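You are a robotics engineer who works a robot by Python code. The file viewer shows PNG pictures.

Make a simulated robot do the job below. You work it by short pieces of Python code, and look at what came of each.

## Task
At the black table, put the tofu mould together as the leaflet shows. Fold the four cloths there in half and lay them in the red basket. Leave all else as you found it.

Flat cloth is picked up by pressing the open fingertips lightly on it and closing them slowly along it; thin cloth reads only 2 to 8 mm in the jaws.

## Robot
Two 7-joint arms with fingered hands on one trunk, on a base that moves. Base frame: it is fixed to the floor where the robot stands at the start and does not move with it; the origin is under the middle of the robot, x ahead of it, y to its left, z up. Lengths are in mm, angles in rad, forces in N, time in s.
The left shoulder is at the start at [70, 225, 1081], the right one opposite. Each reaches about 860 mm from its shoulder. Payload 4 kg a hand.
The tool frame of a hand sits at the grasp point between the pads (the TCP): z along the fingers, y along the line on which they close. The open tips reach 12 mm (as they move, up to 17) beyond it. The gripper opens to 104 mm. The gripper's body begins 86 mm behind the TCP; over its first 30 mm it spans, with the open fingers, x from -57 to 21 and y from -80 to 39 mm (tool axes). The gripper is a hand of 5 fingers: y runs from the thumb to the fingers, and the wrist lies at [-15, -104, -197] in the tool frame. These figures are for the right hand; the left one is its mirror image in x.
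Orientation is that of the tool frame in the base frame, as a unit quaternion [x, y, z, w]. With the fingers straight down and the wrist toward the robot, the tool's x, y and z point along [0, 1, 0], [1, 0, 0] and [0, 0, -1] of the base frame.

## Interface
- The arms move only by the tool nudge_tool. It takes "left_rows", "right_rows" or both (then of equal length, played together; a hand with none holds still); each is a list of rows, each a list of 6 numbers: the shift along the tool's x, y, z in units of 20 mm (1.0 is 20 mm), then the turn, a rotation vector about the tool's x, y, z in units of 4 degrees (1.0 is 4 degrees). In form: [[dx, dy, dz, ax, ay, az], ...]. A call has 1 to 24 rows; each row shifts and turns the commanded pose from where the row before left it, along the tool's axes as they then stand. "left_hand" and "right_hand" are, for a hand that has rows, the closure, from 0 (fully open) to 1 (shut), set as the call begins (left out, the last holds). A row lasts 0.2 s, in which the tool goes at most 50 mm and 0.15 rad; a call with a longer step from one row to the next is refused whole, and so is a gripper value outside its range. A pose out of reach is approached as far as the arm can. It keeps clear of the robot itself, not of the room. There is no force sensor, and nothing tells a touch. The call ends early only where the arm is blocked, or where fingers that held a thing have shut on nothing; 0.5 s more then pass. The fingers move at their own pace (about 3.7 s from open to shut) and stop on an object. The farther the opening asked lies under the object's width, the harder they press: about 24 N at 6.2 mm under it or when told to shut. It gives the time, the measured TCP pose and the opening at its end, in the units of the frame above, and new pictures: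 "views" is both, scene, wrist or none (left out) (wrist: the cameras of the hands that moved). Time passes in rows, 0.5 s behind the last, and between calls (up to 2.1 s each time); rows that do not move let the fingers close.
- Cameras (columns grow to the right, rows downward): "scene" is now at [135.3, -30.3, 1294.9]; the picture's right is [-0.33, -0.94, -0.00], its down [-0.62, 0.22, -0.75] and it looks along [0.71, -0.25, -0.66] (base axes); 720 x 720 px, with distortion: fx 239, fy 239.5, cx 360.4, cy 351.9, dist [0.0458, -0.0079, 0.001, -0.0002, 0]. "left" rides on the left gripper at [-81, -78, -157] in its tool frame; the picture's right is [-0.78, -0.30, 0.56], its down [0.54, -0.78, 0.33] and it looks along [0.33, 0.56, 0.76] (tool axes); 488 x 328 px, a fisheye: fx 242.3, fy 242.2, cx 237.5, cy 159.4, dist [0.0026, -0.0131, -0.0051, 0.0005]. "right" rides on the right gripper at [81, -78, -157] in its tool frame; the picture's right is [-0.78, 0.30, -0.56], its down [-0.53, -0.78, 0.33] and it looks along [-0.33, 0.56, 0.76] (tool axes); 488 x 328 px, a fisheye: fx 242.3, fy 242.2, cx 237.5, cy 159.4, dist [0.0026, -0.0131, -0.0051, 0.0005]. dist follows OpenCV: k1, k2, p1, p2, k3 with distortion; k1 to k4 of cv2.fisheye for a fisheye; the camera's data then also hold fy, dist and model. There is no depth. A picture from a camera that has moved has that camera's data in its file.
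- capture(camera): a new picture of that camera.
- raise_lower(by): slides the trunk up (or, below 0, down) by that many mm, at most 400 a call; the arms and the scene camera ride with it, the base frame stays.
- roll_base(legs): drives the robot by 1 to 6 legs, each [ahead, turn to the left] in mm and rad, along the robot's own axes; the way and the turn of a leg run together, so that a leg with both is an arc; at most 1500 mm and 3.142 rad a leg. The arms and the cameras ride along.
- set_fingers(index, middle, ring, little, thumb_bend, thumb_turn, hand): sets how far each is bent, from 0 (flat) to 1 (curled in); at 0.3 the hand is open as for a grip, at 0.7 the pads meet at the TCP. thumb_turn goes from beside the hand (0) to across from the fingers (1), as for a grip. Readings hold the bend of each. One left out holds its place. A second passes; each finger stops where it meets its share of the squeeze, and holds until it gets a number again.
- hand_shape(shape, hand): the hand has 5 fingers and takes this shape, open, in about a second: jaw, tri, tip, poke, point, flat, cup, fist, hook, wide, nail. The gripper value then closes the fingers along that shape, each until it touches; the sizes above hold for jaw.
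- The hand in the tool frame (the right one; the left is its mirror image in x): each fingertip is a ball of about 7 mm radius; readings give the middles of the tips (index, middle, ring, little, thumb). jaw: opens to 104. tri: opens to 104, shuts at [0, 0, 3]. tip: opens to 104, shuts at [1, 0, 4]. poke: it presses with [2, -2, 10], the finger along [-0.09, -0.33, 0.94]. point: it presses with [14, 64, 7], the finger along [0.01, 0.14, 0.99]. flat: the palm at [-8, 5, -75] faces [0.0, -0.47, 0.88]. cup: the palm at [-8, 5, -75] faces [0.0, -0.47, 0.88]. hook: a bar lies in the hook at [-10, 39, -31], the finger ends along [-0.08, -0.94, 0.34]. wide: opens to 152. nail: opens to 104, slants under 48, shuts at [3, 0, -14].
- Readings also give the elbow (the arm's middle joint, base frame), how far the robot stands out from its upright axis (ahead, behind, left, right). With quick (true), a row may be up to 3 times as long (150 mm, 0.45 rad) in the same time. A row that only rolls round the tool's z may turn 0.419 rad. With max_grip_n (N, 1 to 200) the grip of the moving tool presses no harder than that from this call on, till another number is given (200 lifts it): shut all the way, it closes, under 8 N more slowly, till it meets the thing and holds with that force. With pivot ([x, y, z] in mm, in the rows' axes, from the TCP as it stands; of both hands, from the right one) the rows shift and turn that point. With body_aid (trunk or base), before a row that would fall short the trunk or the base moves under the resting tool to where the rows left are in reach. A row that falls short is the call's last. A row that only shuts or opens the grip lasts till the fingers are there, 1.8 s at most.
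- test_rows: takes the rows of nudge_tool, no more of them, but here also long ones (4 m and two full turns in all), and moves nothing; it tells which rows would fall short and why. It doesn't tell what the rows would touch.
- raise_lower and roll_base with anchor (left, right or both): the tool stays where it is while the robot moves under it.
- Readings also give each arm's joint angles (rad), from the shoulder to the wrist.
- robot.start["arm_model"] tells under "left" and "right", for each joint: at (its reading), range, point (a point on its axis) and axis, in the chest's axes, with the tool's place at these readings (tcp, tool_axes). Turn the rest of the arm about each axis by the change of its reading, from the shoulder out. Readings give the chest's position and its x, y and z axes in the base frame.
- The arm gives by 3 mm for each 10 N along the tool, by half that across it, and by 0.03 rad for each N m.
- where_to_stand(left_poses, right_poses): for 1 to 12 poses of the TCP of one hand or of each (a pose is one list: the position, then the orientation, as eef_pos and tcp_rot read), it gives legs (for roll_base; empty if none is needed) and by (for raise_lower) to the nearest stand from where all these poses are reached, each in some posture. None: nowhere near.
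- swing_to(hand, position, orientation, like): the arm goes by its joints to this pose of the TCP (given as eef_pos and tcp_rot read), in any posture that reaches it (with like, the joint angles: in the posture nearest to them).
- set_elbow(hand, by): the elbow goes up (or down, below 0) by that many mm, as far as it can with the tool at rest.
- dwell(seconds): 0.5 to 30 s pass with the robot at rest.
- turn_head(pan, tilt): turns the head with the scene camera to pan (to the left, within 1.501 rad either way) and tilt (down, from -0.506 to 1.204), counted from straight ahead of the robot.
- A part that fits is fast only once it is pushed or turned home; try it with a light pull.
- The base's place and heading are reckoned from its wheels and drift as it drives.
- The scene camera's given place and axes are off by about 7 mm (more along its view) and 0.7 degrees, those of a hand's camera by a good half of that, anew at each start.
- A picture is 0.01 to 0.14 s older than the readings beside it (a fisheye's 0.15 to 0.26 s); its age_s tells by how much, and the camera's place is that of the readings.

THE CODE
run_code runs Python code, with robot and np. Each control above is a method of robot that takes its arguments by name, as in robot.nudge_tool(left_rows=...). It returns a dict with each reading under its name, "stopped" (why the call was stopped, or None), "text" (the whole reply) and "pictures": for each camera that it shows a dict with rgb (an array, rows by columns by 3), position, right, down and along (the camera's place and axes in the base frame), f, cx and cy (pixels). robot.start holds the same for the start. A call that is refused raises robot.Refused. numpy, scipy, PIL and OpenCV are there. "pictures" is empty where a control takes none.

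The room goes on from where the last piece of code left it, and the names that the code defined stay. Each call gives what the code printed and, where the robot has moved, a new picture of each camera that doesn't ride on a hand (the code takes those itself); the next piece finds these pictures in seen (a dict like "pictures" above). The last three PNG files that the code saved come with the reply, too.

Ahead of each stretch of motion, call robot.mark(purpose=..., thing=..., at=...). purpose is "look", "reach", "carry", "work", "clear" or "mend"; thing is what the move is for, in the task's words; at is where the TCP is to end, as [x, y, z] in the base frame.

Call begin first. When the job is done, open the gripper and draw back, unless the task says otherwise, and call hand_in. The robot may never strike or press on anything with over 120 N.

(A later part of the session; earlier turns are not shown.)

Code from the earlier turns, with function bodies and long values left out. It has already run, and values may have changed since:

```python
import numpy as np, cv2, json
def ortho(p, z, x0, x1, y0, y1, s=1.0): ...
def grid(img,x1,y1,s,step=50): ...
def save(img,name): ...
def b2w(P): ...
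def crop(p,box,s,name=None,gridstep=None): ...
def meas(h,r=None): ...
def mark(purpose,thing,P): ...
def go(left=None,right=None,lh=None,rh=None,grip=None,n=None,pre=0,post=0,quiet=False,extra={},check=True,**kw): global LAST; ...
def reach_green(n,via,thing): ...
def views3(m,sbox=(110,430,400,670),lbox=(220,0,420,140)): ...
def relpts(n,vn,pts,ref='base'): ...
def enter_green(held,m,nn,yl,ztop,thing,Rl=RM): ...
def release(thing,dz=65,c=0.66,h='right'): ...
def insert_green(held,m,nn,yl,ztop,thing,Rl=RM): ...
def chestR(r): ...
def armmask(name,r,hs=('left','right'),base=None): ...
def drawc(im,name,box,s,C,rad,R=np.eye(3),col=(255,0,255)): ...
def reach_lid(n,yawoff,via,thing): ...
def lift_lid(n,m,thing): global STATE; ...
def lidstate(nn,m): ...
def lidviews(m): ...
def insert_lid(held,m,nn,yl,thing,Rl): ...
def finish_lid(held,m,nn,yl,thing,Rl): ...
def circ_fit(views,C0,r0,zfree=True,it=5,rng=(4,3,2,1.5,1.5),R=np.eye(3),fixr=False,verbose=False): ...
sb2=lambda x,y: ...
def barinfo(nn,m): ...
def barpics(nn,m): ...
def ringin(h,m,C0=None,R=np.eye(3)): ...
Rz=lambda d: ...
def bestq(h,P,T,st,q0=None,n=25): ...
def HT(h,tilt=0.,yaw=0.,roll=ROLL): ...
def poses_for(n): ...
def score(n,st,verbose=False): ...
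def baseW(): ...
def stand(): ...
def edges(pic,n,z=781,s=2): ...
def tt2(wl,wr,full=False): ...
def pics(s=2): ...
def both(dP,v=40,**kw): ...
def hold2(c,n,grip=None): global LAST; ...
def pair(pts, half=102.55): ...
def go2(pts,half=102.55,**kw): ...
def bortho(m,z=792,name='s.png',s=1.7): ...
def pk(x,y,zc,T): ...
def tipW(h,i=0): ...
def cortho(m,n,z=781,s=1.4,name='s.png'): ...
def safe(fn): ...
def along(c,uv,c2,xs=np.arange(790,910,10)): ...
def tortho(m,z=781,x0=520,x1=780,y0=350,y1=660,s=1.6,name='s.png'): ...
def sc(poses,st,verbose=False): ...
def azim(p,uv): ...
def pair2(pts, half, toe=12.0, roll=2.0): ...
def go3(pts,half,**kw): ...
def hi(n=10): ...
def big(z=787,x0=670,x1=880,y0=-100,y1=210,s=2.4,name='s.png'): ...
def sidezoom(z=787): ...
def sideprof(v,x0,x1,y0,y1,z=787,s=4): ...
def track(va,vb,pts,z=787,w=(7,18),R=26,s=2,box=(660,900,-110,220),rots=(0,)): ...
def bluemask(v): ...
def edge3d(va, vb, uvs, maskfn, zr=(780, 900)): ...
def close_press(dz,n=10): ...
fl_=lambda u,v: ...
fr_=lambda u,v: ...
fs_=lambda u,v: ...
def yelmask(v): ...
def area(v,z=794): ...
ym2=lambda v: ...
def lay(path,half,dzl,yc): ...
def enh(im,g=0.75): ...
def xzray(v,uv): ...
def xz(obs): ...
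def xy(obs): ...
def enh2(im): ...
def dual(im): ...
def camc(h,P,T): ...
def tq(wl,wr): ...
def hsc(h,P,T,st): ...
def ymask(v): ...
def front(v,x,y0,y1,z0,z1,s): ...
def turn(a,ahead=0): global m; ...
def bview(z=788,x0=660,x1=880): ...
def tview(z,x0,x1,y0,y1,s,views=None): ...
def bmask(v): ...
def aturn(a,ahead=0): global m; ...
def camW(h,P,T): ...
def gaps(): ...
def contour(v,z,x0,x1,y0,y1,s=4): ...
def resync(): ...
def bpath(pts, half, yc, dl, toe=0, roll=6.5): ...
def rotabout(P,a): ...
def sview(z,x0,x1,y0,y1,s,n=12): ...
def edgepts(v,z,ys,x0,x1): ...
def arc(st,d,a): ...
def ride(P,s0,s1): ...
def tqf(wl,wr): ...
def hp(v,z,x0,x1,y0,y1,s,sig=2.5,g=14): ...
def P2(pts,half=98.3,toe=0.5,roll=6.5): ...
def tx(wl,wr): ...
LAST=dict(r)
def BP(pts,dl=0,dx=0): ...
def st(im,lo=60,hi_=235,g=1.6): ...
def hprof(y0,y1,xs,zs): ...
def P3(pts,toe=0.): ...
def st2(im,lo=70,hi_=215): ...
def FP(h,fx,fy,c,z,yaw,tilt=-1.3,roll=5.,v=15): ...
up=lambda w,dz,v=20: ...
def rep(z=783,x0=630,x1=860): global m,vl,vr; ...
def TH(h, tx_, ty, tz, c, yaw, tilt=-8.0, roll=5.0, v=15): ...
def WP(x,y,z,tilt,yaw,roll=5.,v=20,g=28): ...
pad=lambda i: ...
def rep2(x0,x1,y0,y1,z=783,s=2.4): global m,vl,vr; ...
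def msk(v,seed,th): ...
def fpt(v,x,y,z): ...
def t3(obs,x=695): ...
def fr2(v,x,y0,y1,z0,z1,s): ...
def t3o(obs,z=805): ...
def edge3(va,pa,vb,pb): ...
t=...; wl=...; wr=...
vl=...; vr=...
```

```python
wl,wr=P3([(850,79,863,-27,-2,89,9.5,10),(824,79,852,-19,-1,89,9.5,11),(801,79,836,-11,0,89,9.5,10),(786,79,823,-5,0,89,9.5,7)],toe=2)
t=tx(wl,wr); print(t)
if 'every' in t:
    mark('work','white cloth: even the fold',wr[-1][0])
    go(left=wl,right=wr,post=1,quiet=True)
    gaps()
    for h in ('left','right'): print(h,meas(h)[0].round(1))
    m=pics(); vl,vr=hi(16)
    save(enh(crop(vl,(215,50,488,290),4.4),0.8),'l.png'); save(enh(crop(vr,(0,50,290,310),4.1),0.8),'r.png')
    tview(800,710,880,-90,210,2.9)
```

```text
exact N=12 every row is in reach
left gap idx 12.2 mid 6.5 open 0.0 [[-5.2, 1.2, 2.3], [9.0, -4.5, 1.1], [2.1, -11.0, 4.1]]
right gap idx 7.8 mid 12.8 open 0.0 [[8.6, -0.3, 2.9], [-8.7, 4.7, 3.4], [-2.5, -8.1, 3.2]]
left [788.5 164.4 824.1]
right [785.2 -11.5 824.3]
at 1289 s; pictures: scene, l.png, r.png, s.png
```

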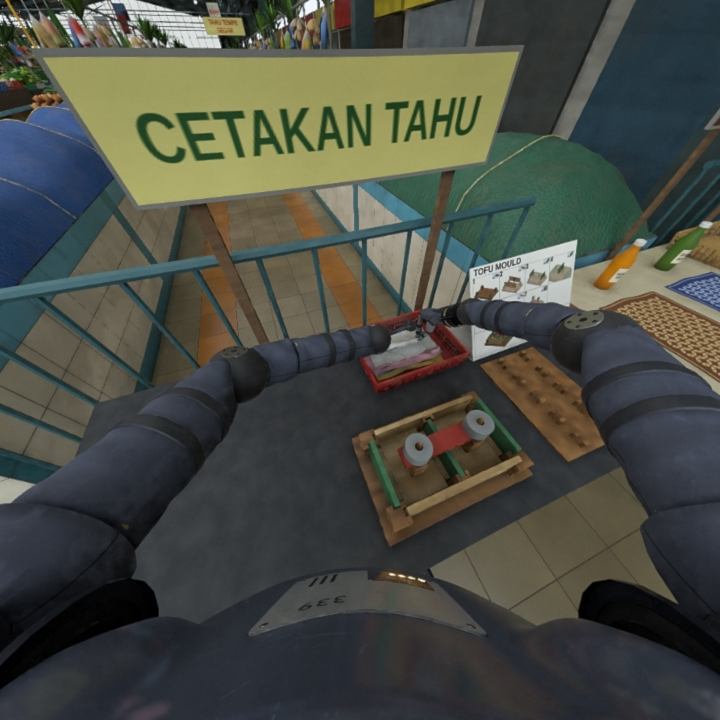

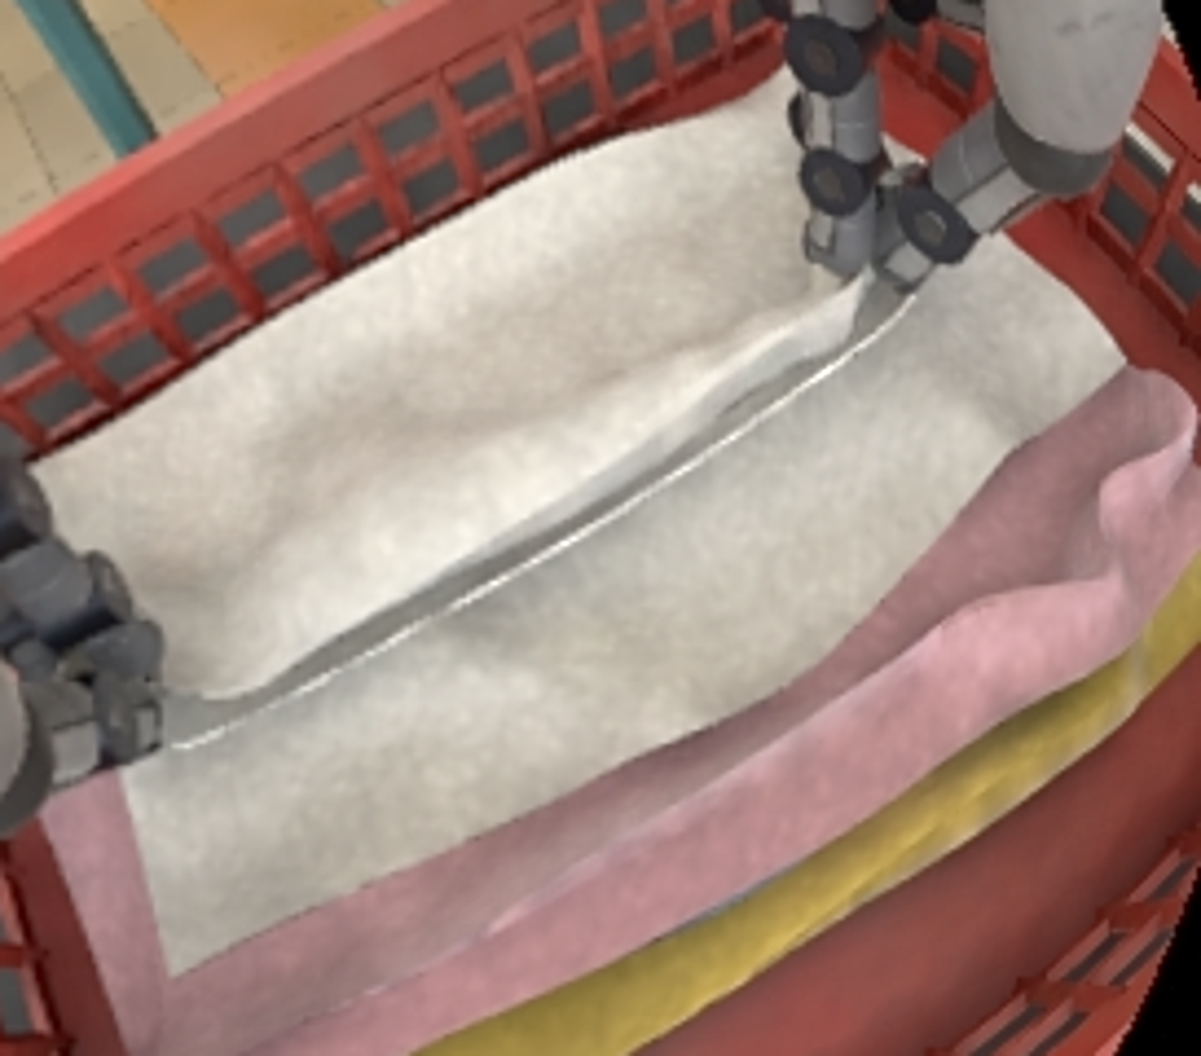

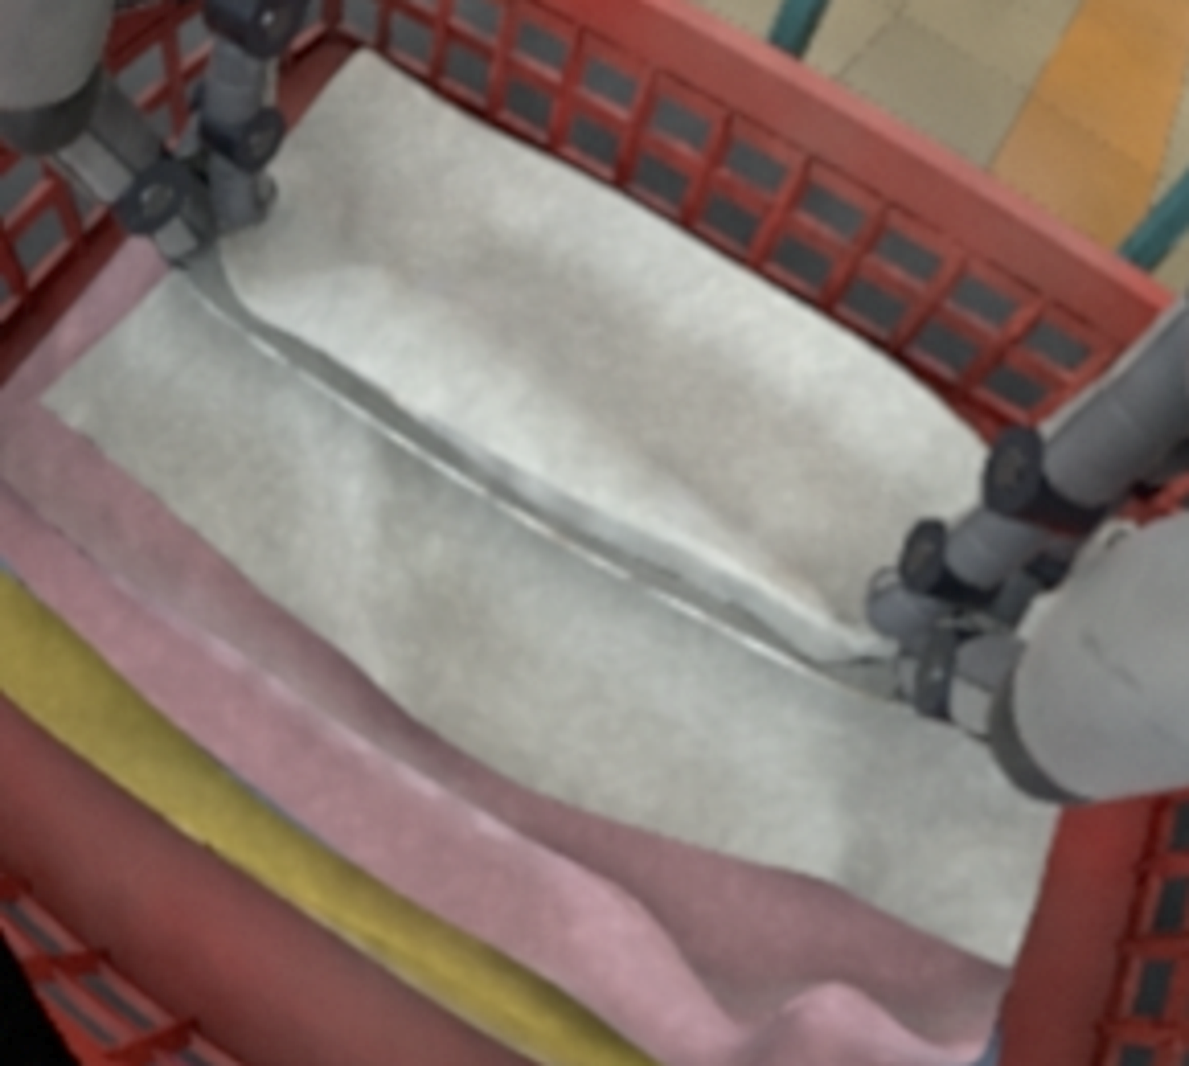

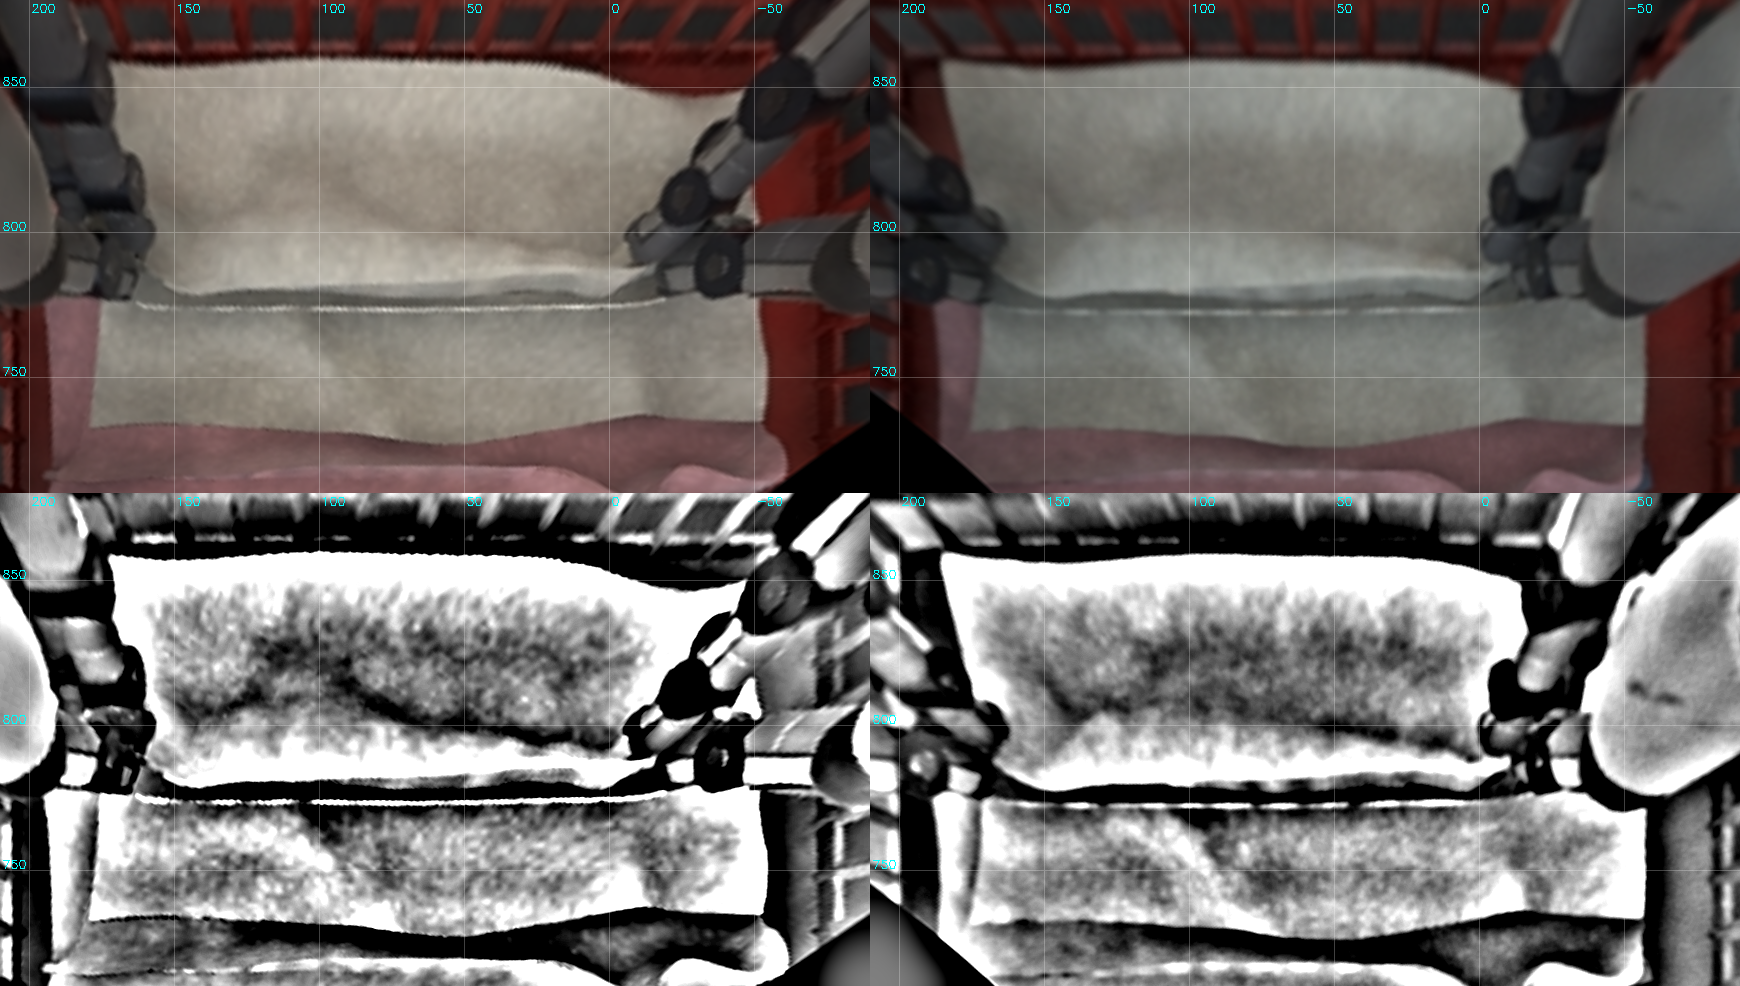

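```python
wl,wr=P3([(784,79,828,-4,0,89,9.5,1)],toe=2)
mark('clear','white cloth',wr[-1][0])
go(left=wl,right=wr,lh=0.6,rh=0.6,n=8,check=False,quiet=True)
gaps()
m=pics(); vl,vr=hi(16)
save(enh(crop(vl,(215,50,488,290),4.4),0.8),'l.png'); save(enh(crop(vr,(0,50,290,310),4.1),0.8),'r.png')
tview(800,710,880,-90,210,2.9)
```

```text
left gap idx 56.8 mid 56.9 open 42.9 [[-8.1, 27.6, 3.9], [8.5, 27.7, 4.0], [0.5, -29.2, 2.6]]
right gap idx 56.7 mid 57.6 open 40.6 [[9.1, 28.0, 4.3], [-8.6, 28.9, 3.3], [0.4, -28.7, 3.3]]
at 1292 s; pictures: scene, l.png, r.png, s.png
```

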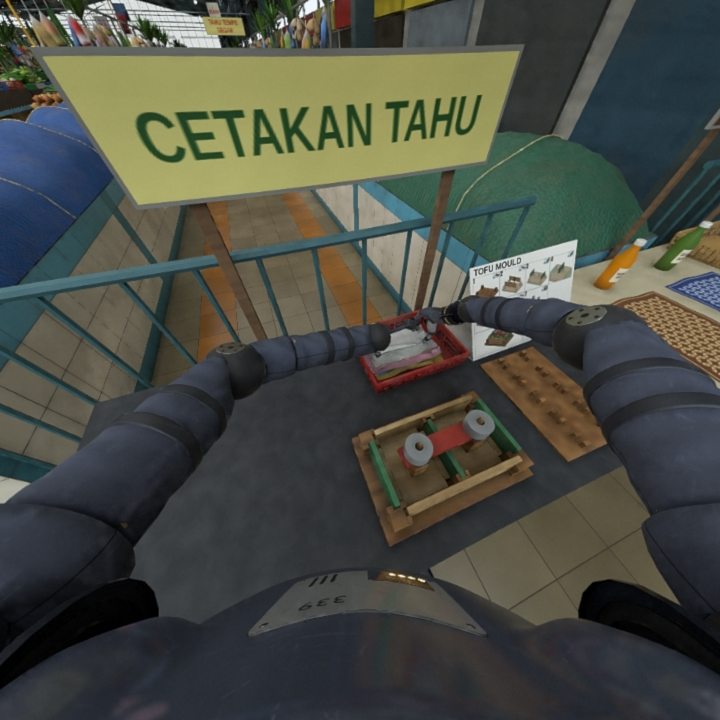

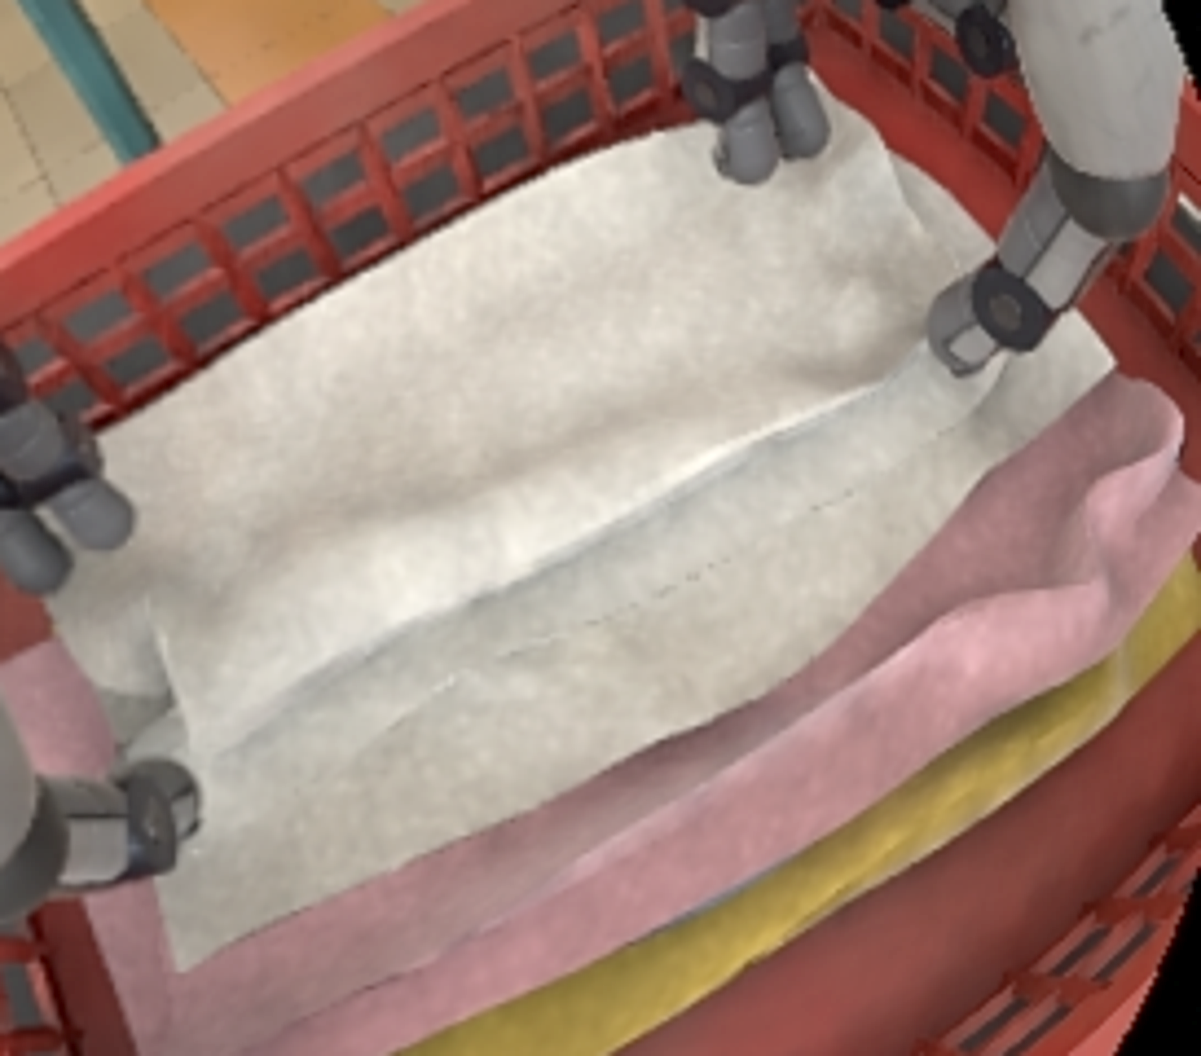

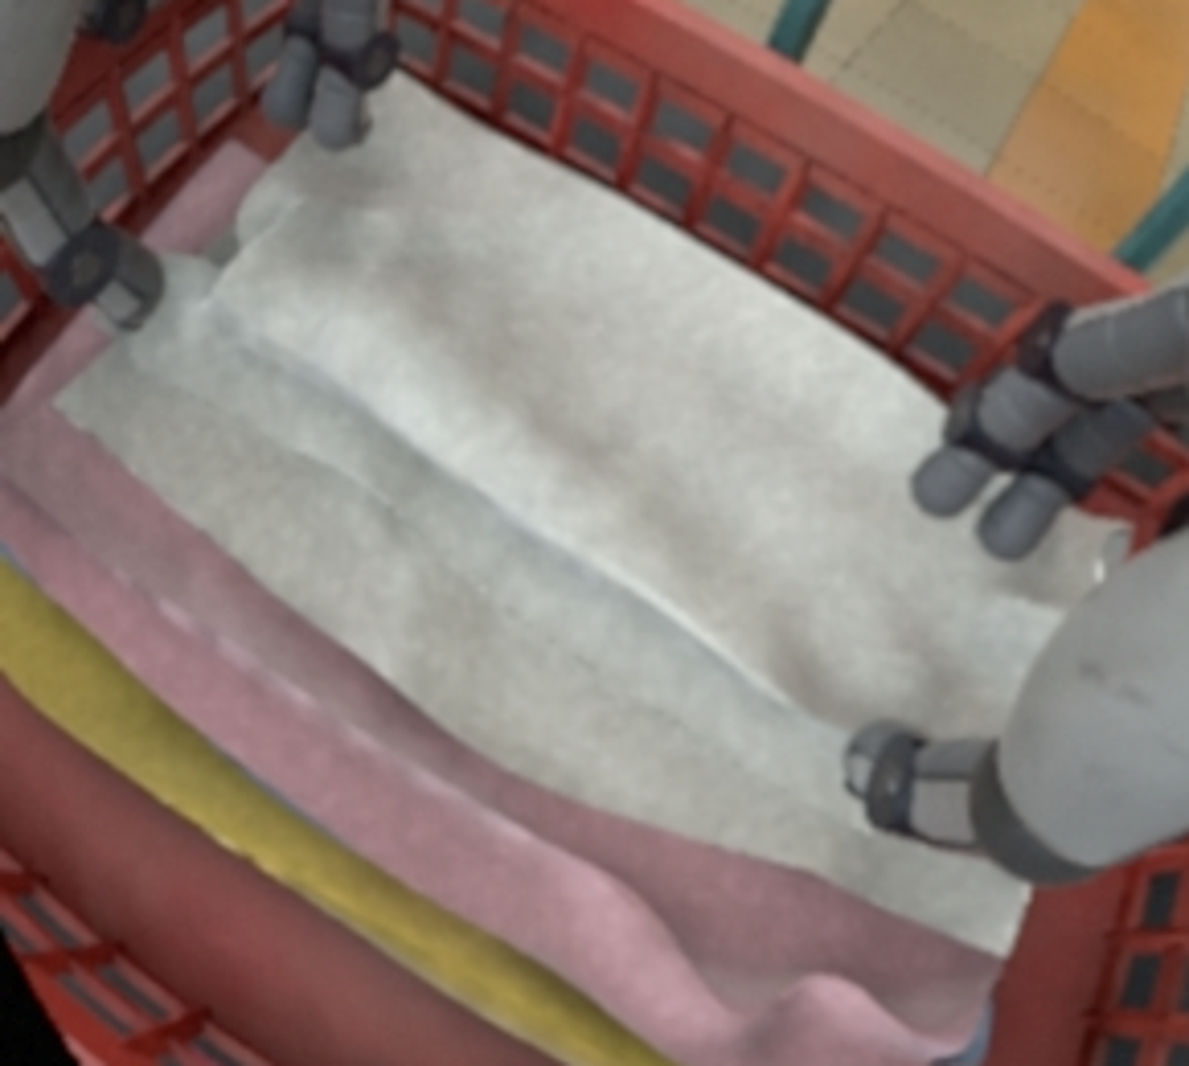

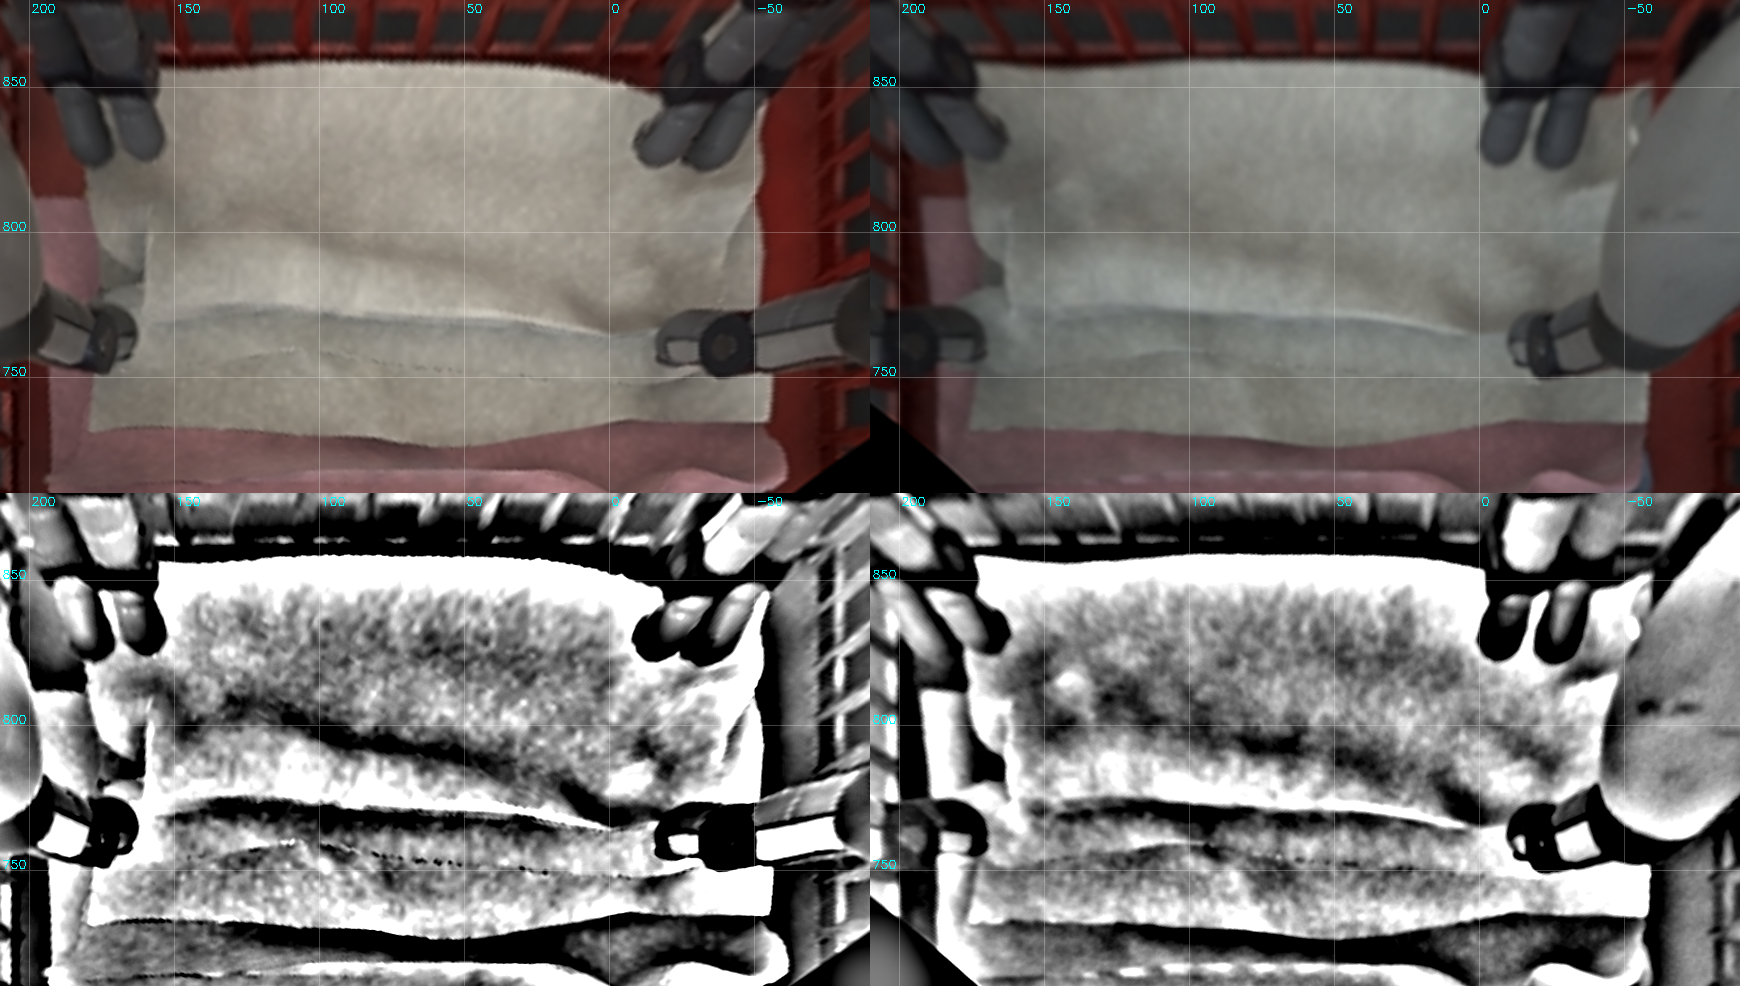

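```python
wl,wr=P3([(786,78,850,-5,0,90,9.5,12),(800,74,892,-6,0,94,8,16)],toe=2)
t=tx(wl,wr); print(t)
if 'every' in t:
    mark('clear','white cloth',wr[-1][0])
    go(left=wl,right=wr,quiet=True)
    m=pics(); vl,vr=hi(30)
    save(enh(crop(vl,(230,90,488,328),4.6),0.8),'l.png'); save(enh(crop(vr,(0,90,290,328),4.3),0.8),'r.png')
    tview(798,690,880,-90,210,2.9)
```

```text
exact N=6 every row is in reach
at 1293 s; pictures: scene, l.png, r.png, s.png
```

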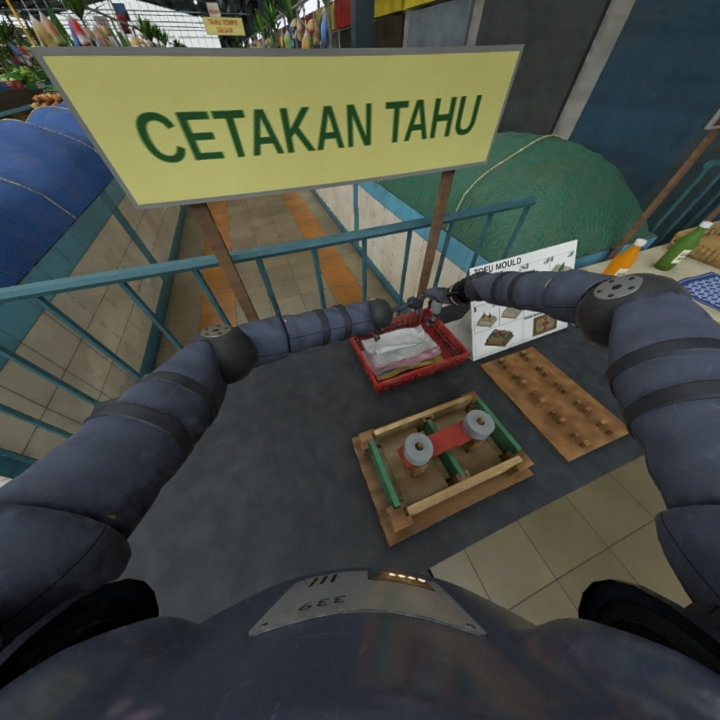

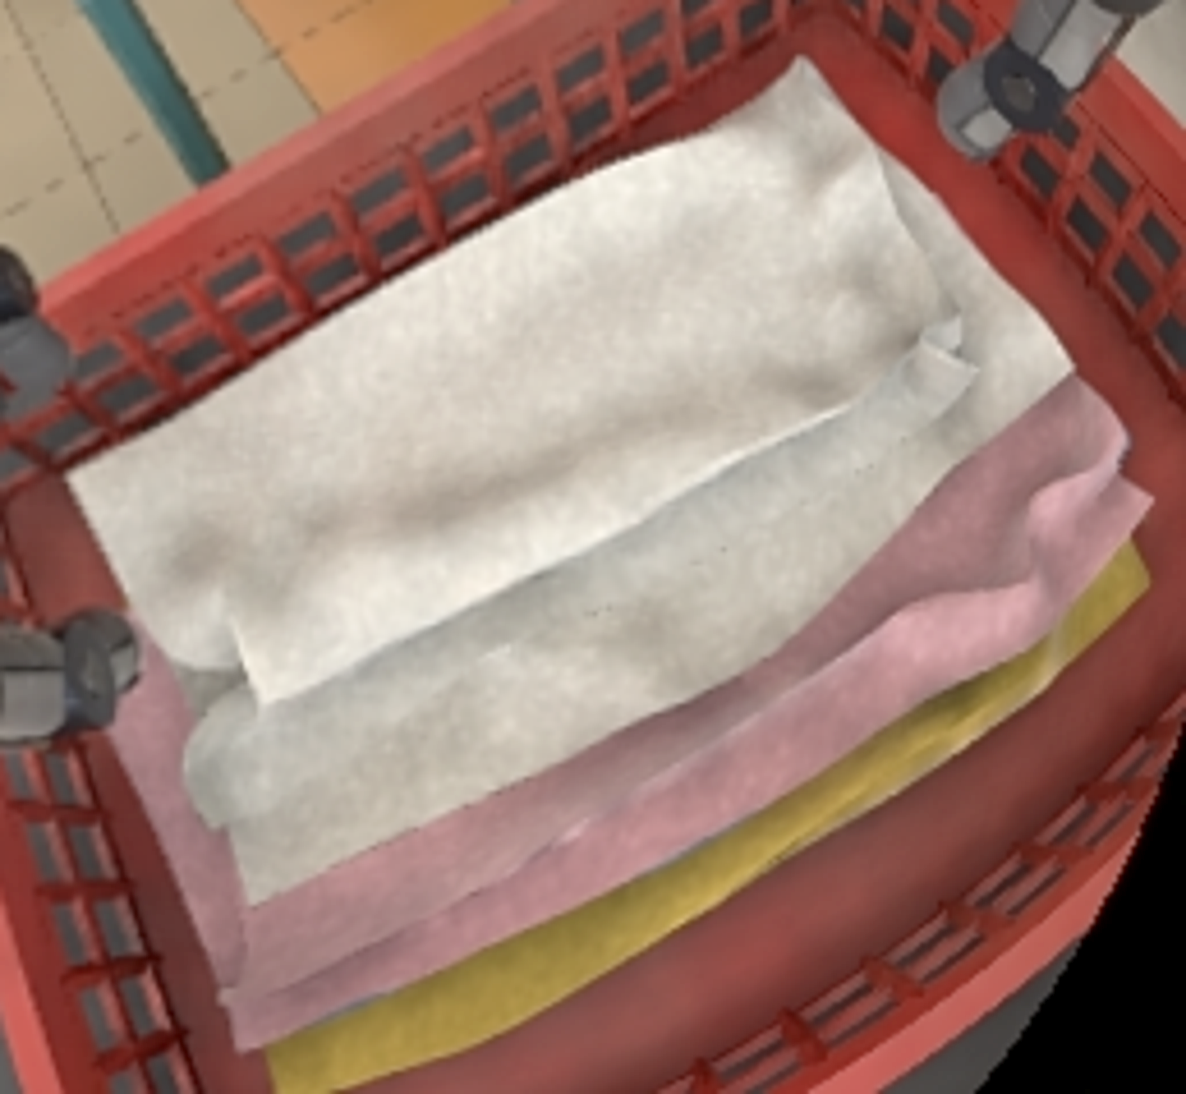

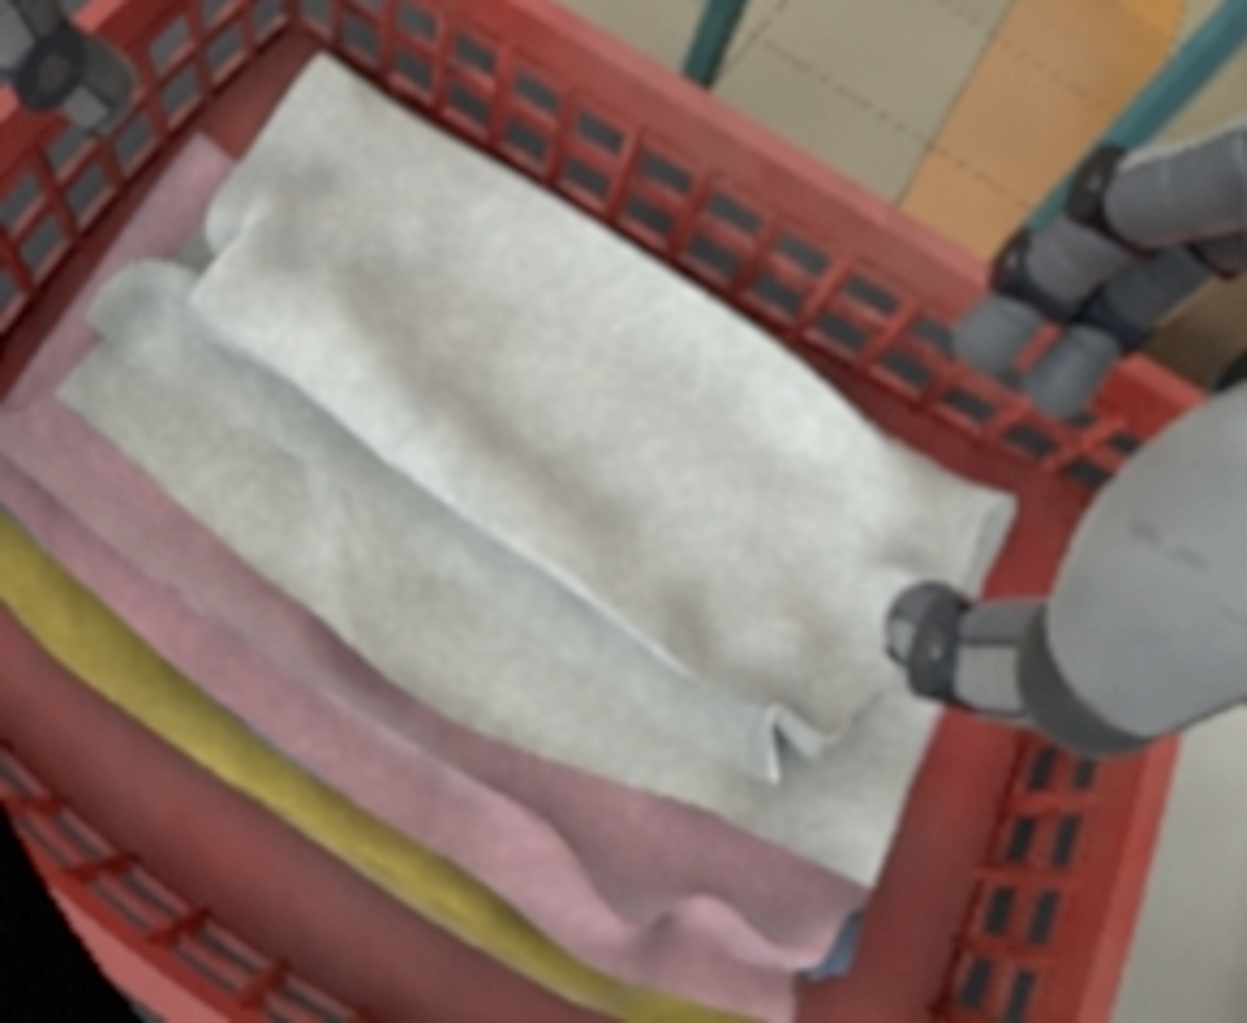

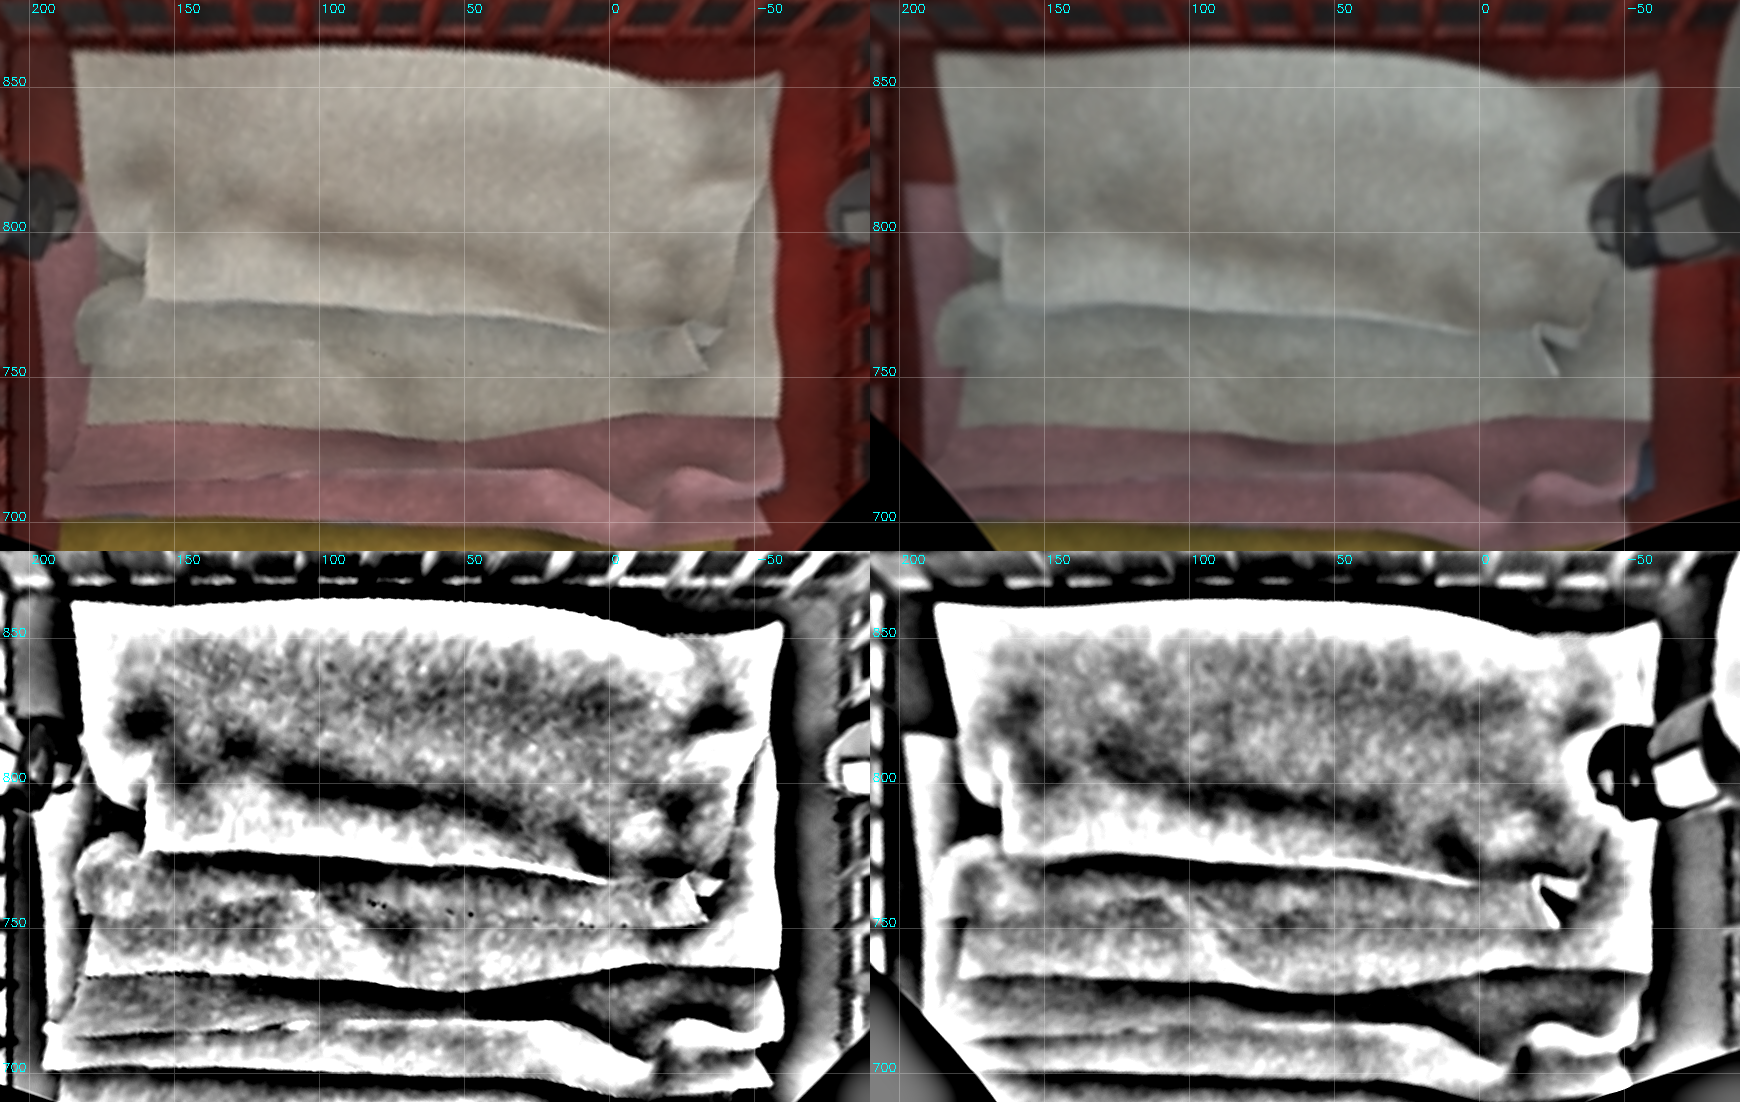

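```python
def ths(xl,yl,zl,xr,yr,zr,v): return TH('left',xl,yl,zl,0.6,-2,-18,9.5,v=v),TH('right',xr,yr,zr,0.6,2,-18,9.5,v=v)
a1,b1=ths(760,168,840,757,-12,840,16); a2,b2=ths(760,168,814,757,-12,814,9)
print(np.linalg.norm(camW('left',a2[0],a2[1])-camW('right',b2[0],b2[1])).round(1))
a3,b3=ths(742,168,801,741,-36,801,5)
t=tx([a1,a2,a3],[b1,b2,b3]); print(t)
if 'every' in t:
    mark('work','white cloth: smooth the top hem',b2[0])
    go(left=[a1,a2],right=[b1,b2],post=1,quiet=True)
    for h in ('left','right'): print(h,meas(h)[0].round(1),[tipW(h,i).round(1).tolist() for i in (0,1,4)],b2w(LAST[h+'_elbow']).round())
    m=pics(); vl,vr=hi(16)
    save(enh(crop(vl,(215,50,488,290),4.4),0.8),'l.png'); save(enh(crop(vr,(0,50,290,310),4.1),0.8),'r.png')
    tview(798,700,880,-90,210,2.9)
```

```text
80.1
exact N=14 every row is in reach
left [789.5 164.6 824.7] [[816.2, 155.1, 830.8], [817.7, 171.4, 828.0], [762.5, 165.5, 813.2]] [ 598.  504. 1095.]
right [784.4 -12.9 825.2] [[811.5, -2.3, 831.4], [813.5, -19.9, 829.9], [758.1, -12.8, 813.1]] [ 359.  -31. 1130.]
at 1295 s; pictures: scene, l.png, r.png, s.png
```

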